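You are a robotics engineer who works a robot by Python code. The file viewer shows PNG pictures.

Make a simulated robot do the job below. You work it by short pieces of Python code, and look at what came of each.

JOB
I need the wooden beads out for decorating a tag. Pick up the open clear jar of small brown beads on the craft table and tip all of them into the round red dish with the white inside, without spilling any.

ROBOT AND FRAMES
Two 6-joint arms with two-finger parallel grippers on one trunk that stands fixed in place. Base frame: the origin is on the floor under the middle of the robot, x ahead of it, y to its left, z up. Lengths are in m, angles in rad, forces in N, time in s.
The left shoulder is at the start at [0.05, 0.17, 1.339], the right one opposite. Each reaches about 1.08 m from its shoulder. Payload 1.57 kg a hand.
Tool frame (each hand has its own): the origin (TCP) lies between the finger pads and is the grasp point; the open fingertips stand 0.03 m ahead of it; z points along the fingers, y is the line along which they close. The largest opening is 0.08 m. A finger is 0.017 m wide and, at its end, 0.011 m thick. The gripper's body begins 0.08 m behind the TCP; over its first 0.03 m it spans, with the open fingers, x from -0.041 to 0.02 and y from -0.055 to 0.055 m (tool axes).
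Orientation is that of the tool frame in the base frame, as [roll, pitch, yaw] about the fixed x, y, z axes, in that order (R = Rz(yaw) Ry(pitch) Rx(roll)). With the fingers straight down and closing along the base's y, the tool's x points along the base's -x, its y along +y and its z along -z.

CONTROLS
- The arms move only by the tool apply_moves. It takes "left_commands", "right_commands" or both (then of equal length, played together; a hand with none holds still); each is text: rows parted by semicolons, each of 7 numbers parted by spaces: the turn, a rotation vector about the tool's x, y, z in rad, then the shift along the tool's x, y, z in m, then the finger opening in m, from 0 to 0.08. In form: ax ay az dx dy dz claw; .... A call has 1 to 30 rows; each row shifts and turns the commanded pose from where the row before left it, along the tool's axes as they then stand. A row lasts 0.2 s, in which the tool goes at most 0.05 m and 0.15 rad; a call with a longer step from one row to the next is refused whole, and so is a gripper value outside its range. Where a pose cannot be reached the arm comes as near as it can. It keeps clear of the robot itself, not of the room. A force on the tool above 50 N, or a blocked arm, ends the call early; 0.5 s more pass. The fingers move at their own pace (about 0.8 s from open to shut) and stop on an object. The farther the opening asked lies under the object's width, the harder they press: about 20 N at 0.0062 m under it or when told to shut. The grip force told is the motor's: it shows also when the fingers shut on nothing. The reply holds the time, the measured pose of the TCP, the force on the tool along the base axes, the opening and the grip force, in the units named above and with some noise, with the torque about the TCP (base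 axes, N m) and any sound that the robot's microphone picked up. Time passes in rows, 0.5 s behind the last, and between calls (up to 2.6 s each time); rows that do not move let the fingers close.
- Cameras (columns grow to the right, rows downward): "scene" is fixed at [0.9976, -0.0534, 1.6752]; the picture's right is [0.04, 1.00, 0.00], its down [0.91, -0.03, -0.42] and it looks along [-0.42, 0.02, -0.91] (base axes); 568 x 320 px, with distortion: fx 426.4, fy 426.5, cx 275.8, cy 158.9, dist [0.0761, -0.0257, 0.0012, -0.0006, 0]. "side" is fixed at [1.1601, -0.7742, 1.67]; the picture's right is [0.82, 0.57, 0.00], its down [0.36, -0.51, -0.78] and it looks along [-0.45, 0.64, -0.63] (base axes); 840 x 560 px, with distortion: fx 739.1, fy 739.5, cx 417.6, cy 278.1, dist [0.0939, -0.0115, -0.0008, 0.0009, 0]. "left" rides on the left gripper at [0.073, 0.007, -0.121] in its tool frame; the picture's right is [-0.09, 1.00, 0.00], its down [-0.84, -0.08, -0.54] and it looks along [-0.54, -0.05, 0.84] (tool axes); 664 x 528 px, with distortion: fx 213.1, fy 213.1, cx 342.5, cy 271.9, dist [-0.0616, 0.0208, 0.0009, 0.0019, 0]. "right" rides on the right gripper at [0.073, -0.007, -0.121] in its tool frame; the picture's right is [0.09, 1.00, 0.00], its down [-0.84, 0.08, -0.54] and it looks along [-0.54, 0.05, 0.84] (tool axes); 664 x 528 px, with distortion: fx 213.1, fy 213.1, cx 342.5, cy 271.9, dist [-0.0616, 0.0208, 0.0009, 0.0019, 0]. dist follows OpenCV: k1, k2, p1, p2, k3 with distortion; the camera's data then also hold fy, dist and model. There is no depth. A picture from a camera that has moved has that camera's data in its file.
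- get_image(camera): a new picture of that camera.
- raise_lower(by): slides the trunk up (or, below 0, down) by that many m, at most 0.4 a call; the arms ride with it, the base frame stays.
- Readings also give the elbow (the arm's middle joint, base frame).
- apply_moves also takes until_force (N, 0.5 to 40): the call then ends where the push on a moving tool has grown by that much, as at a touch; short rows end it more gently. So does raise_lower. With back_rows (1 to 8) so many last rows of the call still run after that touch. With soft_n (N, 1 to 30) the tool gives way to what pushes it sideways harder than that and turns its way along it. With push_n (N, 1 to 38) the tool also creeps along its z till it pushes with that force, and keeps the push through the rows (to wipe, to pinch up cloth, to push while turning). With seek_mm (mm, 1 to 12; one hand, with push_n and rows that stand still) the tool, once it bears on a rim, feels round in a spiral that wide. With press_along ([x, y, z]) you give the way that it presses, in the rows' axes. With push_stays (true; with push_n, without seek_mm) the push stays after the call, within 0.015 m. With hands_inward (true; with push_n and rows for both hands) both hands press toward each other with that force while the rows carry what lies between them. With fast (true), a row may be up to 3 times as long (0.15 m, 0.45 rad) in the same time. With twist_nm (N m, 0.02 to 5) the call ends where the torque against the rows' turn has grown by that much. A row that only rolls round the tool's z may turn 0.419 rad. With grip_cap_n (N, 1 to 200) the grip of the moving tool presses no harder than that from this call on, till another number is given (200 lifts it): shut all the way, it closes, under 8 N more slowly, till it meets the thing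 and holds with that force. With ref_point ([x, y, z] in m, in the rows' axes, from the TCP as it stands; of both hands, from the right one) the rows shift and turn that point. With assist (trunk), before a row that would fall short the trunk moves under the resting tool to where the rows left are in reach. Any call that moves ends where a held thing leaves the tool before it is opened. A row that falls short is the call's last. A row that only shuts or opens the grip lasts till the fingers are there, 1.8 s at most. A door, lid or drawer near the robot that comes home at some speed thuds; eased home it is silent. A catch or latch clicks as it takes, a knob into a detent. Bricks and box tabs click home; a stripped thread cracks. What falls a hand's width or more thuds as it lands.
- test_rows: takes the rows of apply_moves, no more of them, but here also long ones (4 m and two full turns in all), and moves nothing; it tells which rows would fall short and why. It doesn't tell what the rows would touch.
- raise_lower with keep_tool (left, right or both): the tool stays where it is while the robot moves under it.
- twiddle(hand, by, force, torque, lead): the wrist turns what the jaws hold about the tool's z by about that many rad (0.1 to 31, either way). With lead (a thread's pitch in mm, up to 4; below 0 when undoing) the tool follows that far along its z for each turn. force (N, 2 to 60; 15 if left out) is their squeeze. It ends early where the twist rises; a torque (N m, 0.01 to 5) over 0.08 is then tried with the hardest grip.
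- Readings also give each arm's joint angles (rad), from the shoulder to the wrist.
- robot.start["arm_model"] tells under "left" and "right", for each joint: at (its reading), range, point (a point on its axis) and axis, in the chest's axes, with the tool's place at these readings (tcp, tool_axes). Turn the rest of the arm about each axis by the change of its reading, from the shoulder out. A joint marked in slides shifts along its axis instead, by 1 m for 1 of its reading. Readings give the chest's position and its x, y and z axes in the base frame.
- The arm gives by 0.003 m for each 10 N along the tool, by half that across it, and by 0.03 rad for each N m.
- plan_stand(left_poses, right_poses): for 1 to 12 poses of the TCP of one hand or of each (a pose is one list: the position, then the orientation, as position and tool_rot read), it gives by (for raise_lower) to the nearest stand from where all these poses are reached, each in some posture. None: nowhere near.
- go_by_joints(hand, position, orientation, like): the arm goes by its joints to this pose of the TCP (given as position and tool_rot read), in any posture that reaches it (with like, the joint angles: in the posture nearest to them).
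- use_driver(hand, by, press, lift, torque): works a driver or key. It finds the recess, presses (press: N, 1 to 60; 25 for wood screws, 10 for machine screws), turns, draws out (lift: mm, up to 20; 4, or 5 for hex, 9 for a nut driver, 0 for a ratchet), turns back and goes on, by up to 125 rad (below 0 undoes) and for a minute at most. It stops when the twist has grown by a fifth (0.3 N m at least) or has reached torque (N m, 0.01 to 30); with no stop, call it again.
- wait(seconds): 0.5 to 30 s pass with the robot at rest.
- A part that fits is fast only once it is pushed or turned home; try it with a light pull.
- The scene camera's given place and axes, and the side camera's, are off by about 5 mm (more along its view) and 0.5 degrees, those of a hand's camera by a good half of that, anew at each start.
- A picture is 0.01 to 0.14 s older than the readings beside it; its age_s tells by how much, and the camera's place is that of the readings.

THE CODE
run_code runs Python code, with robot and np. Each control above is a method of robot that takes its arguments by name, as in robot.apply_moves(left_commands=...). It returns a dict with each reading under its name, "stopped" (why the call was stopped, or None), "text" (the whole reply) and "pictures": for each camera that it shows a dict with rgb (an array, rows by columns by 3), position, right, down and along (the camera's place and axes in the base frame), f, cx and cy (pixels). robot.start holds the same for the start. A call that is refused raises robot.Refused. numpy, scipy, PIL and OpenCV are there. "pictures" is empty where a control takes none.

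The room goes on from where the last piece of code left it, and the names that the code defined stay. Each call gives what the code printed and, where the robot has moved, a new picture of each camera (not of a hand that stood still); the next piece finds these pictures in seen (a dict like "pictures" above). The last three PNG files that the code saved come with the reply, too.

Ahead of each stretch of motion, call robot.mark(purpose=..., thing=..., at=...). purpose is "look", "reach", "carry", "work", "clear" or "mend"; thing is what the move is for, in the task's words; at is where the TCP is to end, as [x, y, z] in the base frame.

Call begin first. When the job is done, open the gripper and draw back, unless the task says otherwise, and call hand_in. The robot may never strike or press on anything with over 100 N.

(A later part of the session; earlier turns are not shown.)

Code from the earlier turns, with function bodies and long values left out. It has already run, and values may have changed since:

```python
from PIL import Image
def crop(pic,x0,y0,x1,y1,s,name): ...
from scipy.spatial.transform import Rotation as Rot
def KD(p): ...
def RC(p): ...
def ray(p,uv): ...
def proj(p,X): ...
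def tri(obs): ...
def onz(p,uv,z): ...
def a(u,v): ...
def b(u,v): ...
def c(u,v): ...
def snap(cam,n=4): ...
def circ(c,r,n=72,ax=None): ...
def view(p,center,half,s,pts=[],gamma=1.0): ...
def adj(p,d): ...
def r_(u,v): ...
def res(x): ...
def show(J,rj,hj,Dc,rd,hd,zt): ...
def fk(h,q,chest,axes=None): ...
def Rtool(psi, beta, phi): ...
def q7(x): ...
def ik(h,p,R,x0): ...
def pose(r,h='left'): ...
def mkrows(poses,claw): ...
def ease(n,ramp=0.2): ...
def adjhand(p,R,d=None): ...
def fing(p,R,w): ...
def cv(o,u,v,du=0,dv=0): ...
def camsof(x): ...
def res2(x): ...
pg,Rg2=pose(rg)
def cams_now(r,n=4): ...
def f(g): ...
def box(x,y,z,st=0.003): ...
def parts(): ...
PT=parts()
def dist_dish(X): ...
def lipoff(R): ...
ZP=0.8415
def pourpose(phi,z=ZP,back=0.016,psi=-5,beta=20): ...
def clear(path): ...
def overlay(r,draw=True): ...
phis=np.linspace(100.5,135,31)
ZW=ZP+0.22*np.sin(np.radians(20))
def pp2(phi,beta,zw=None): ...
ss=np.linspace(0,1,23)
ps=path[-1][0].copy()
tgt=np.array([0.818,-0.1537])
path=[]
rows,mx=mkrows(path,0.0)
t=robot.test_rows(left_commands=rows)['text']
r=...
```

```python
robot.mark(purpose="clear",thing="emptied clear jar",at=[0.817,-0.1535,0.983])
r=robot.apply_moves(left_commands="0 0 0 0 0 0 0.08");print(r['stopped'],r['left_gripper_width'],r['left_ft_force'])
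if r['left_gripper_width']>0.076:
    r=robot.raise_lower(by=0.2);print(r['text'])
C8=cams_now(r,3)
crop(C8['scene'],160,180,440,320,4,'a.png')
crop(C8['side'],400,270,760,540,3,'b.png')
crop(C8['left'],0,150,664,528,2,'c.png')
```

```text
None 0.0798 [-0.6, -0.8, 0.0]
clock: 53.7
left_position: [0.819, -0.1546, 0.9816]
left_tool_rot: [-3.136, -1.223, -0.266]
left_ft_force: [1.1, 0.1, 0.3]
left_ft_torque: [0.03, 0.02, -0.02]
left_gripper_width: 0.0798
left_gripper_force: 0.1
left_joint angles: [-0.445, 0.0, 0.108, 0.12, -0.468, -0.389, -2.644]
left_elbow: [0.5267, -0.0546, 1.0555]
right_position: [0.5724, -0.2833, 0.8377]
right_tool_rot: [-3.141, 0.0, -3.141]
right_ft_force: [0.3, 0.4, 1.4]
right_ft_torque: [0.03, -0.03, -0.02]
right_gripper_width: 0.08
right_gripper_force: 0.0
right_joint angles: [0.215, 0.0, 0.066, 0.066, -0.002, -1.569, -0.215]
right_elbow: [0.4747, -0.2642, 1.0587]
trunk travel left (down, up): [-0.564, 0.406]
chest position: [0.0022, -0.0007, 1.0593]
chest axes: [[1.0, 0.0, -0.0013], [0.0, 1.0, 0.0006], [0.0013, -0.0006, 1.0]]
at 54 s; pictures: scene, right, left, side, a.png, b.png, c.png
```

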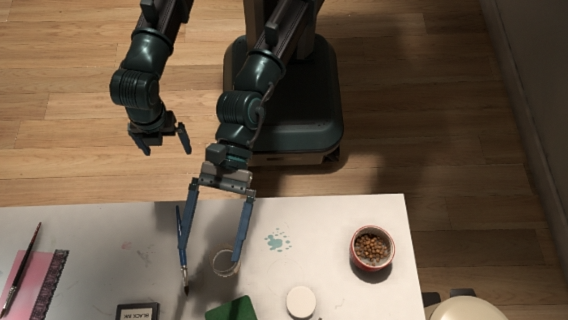

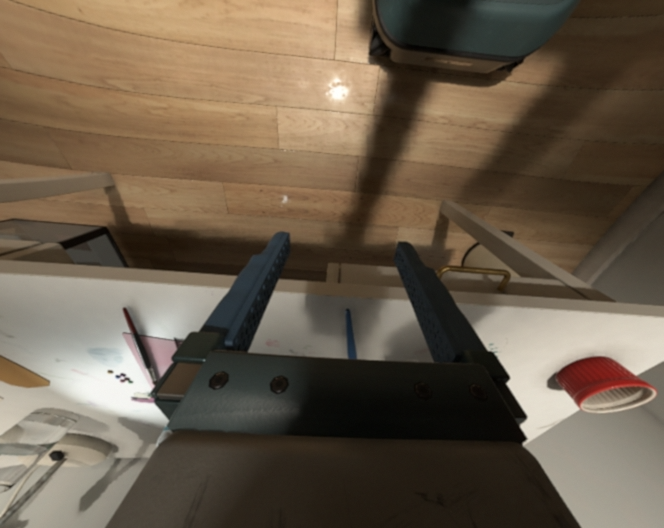

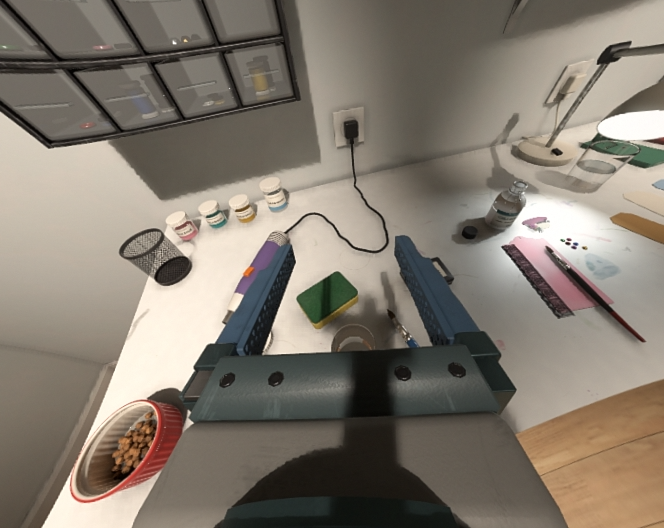

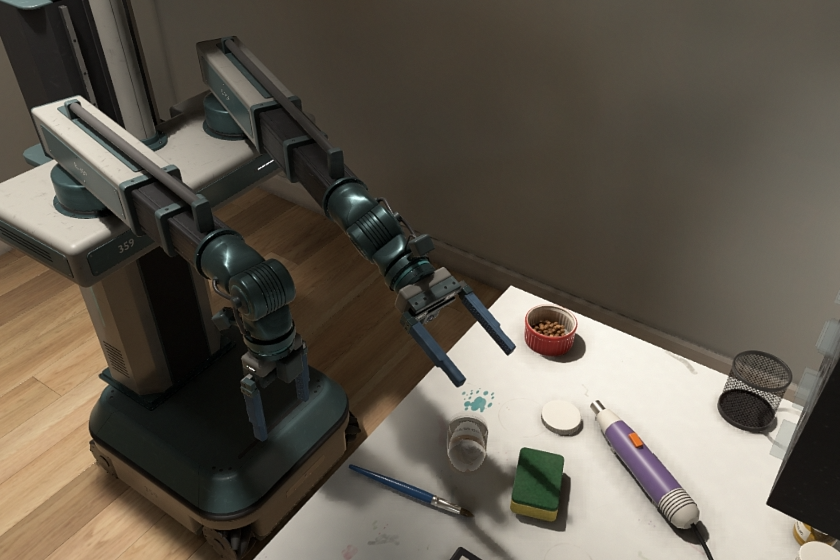

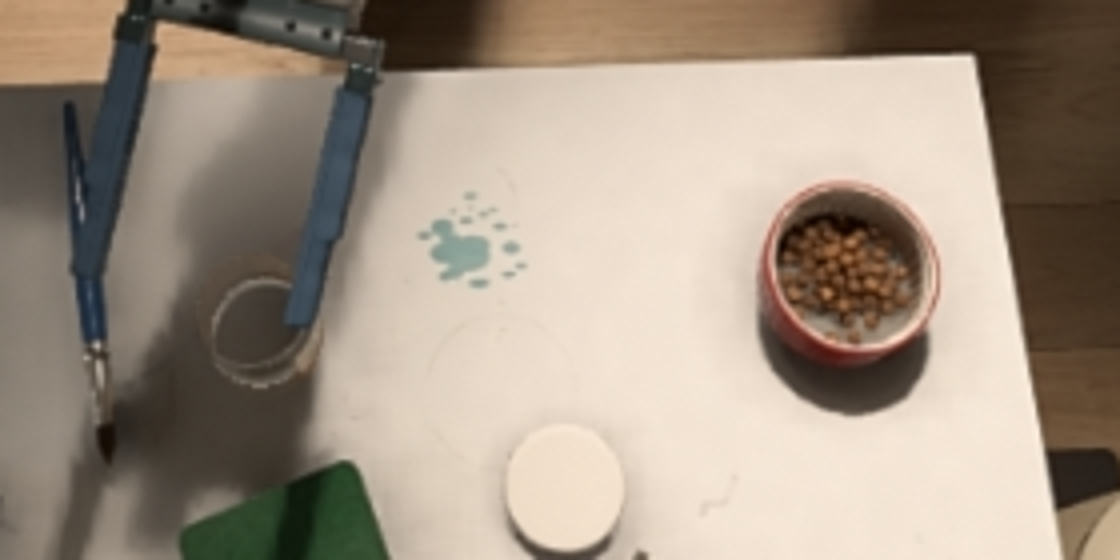

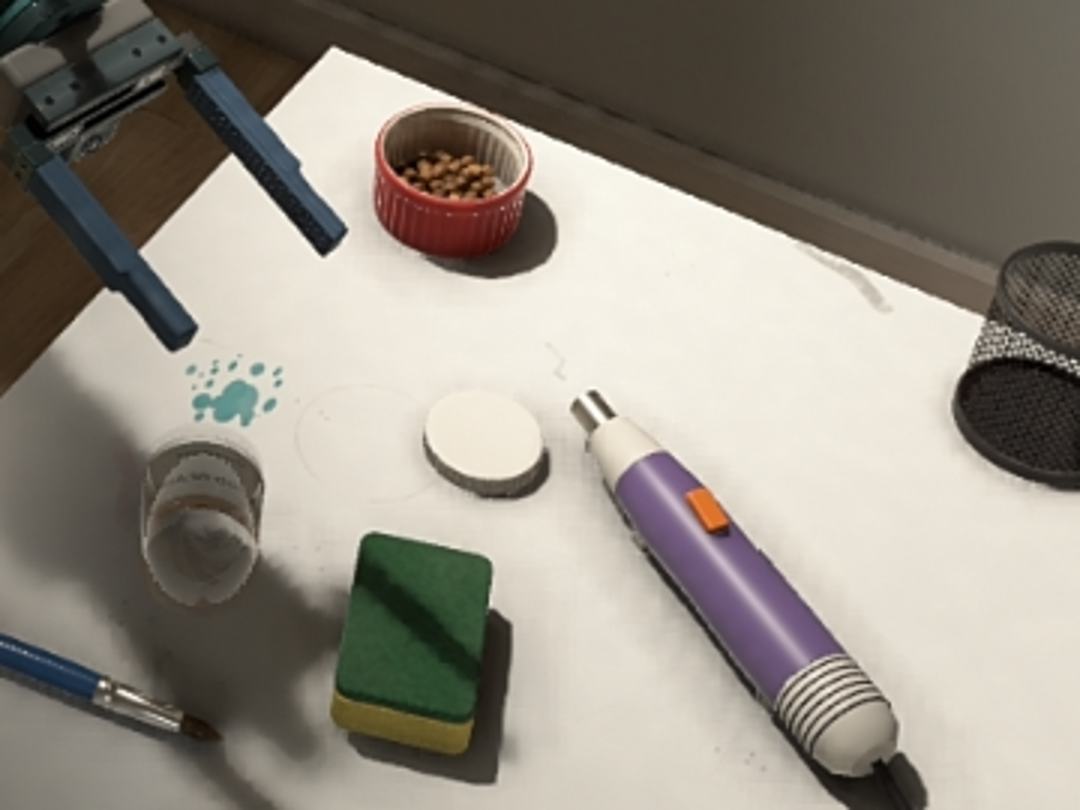

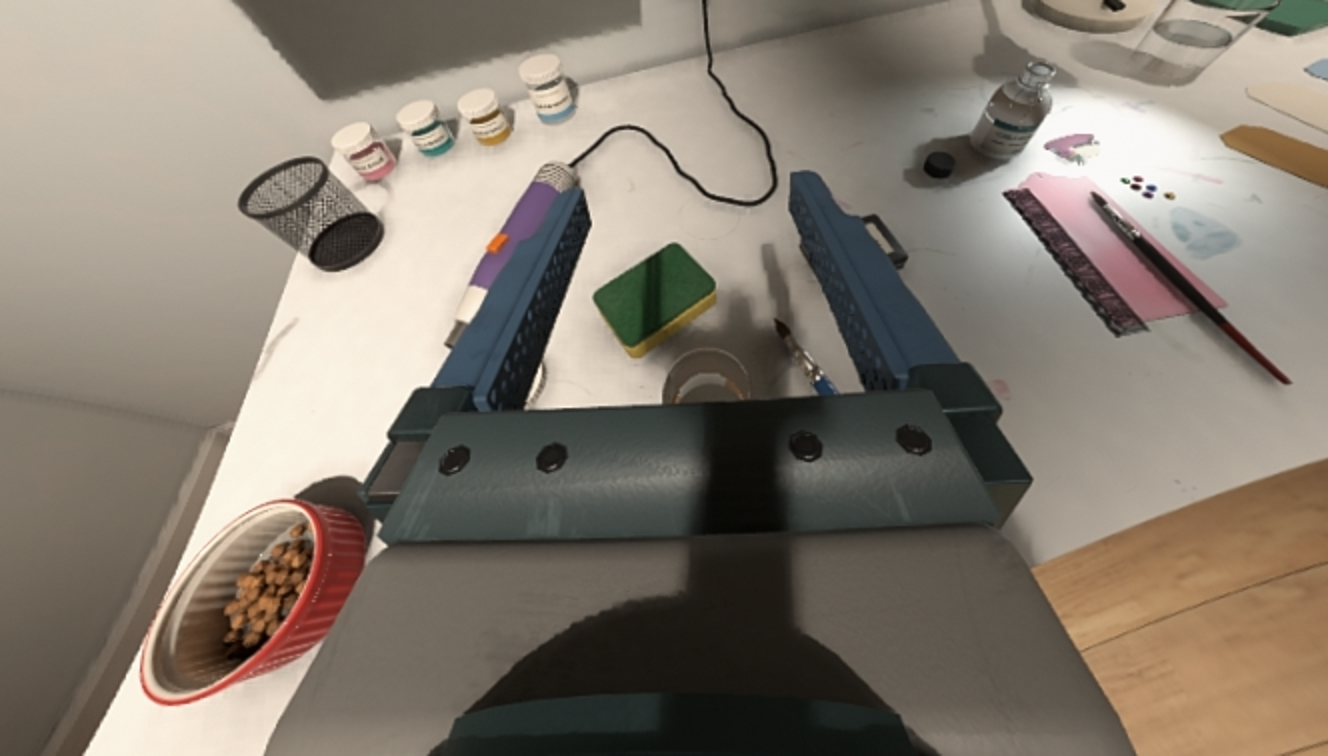

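Request:
hand_in()

```text
Handed in.
```

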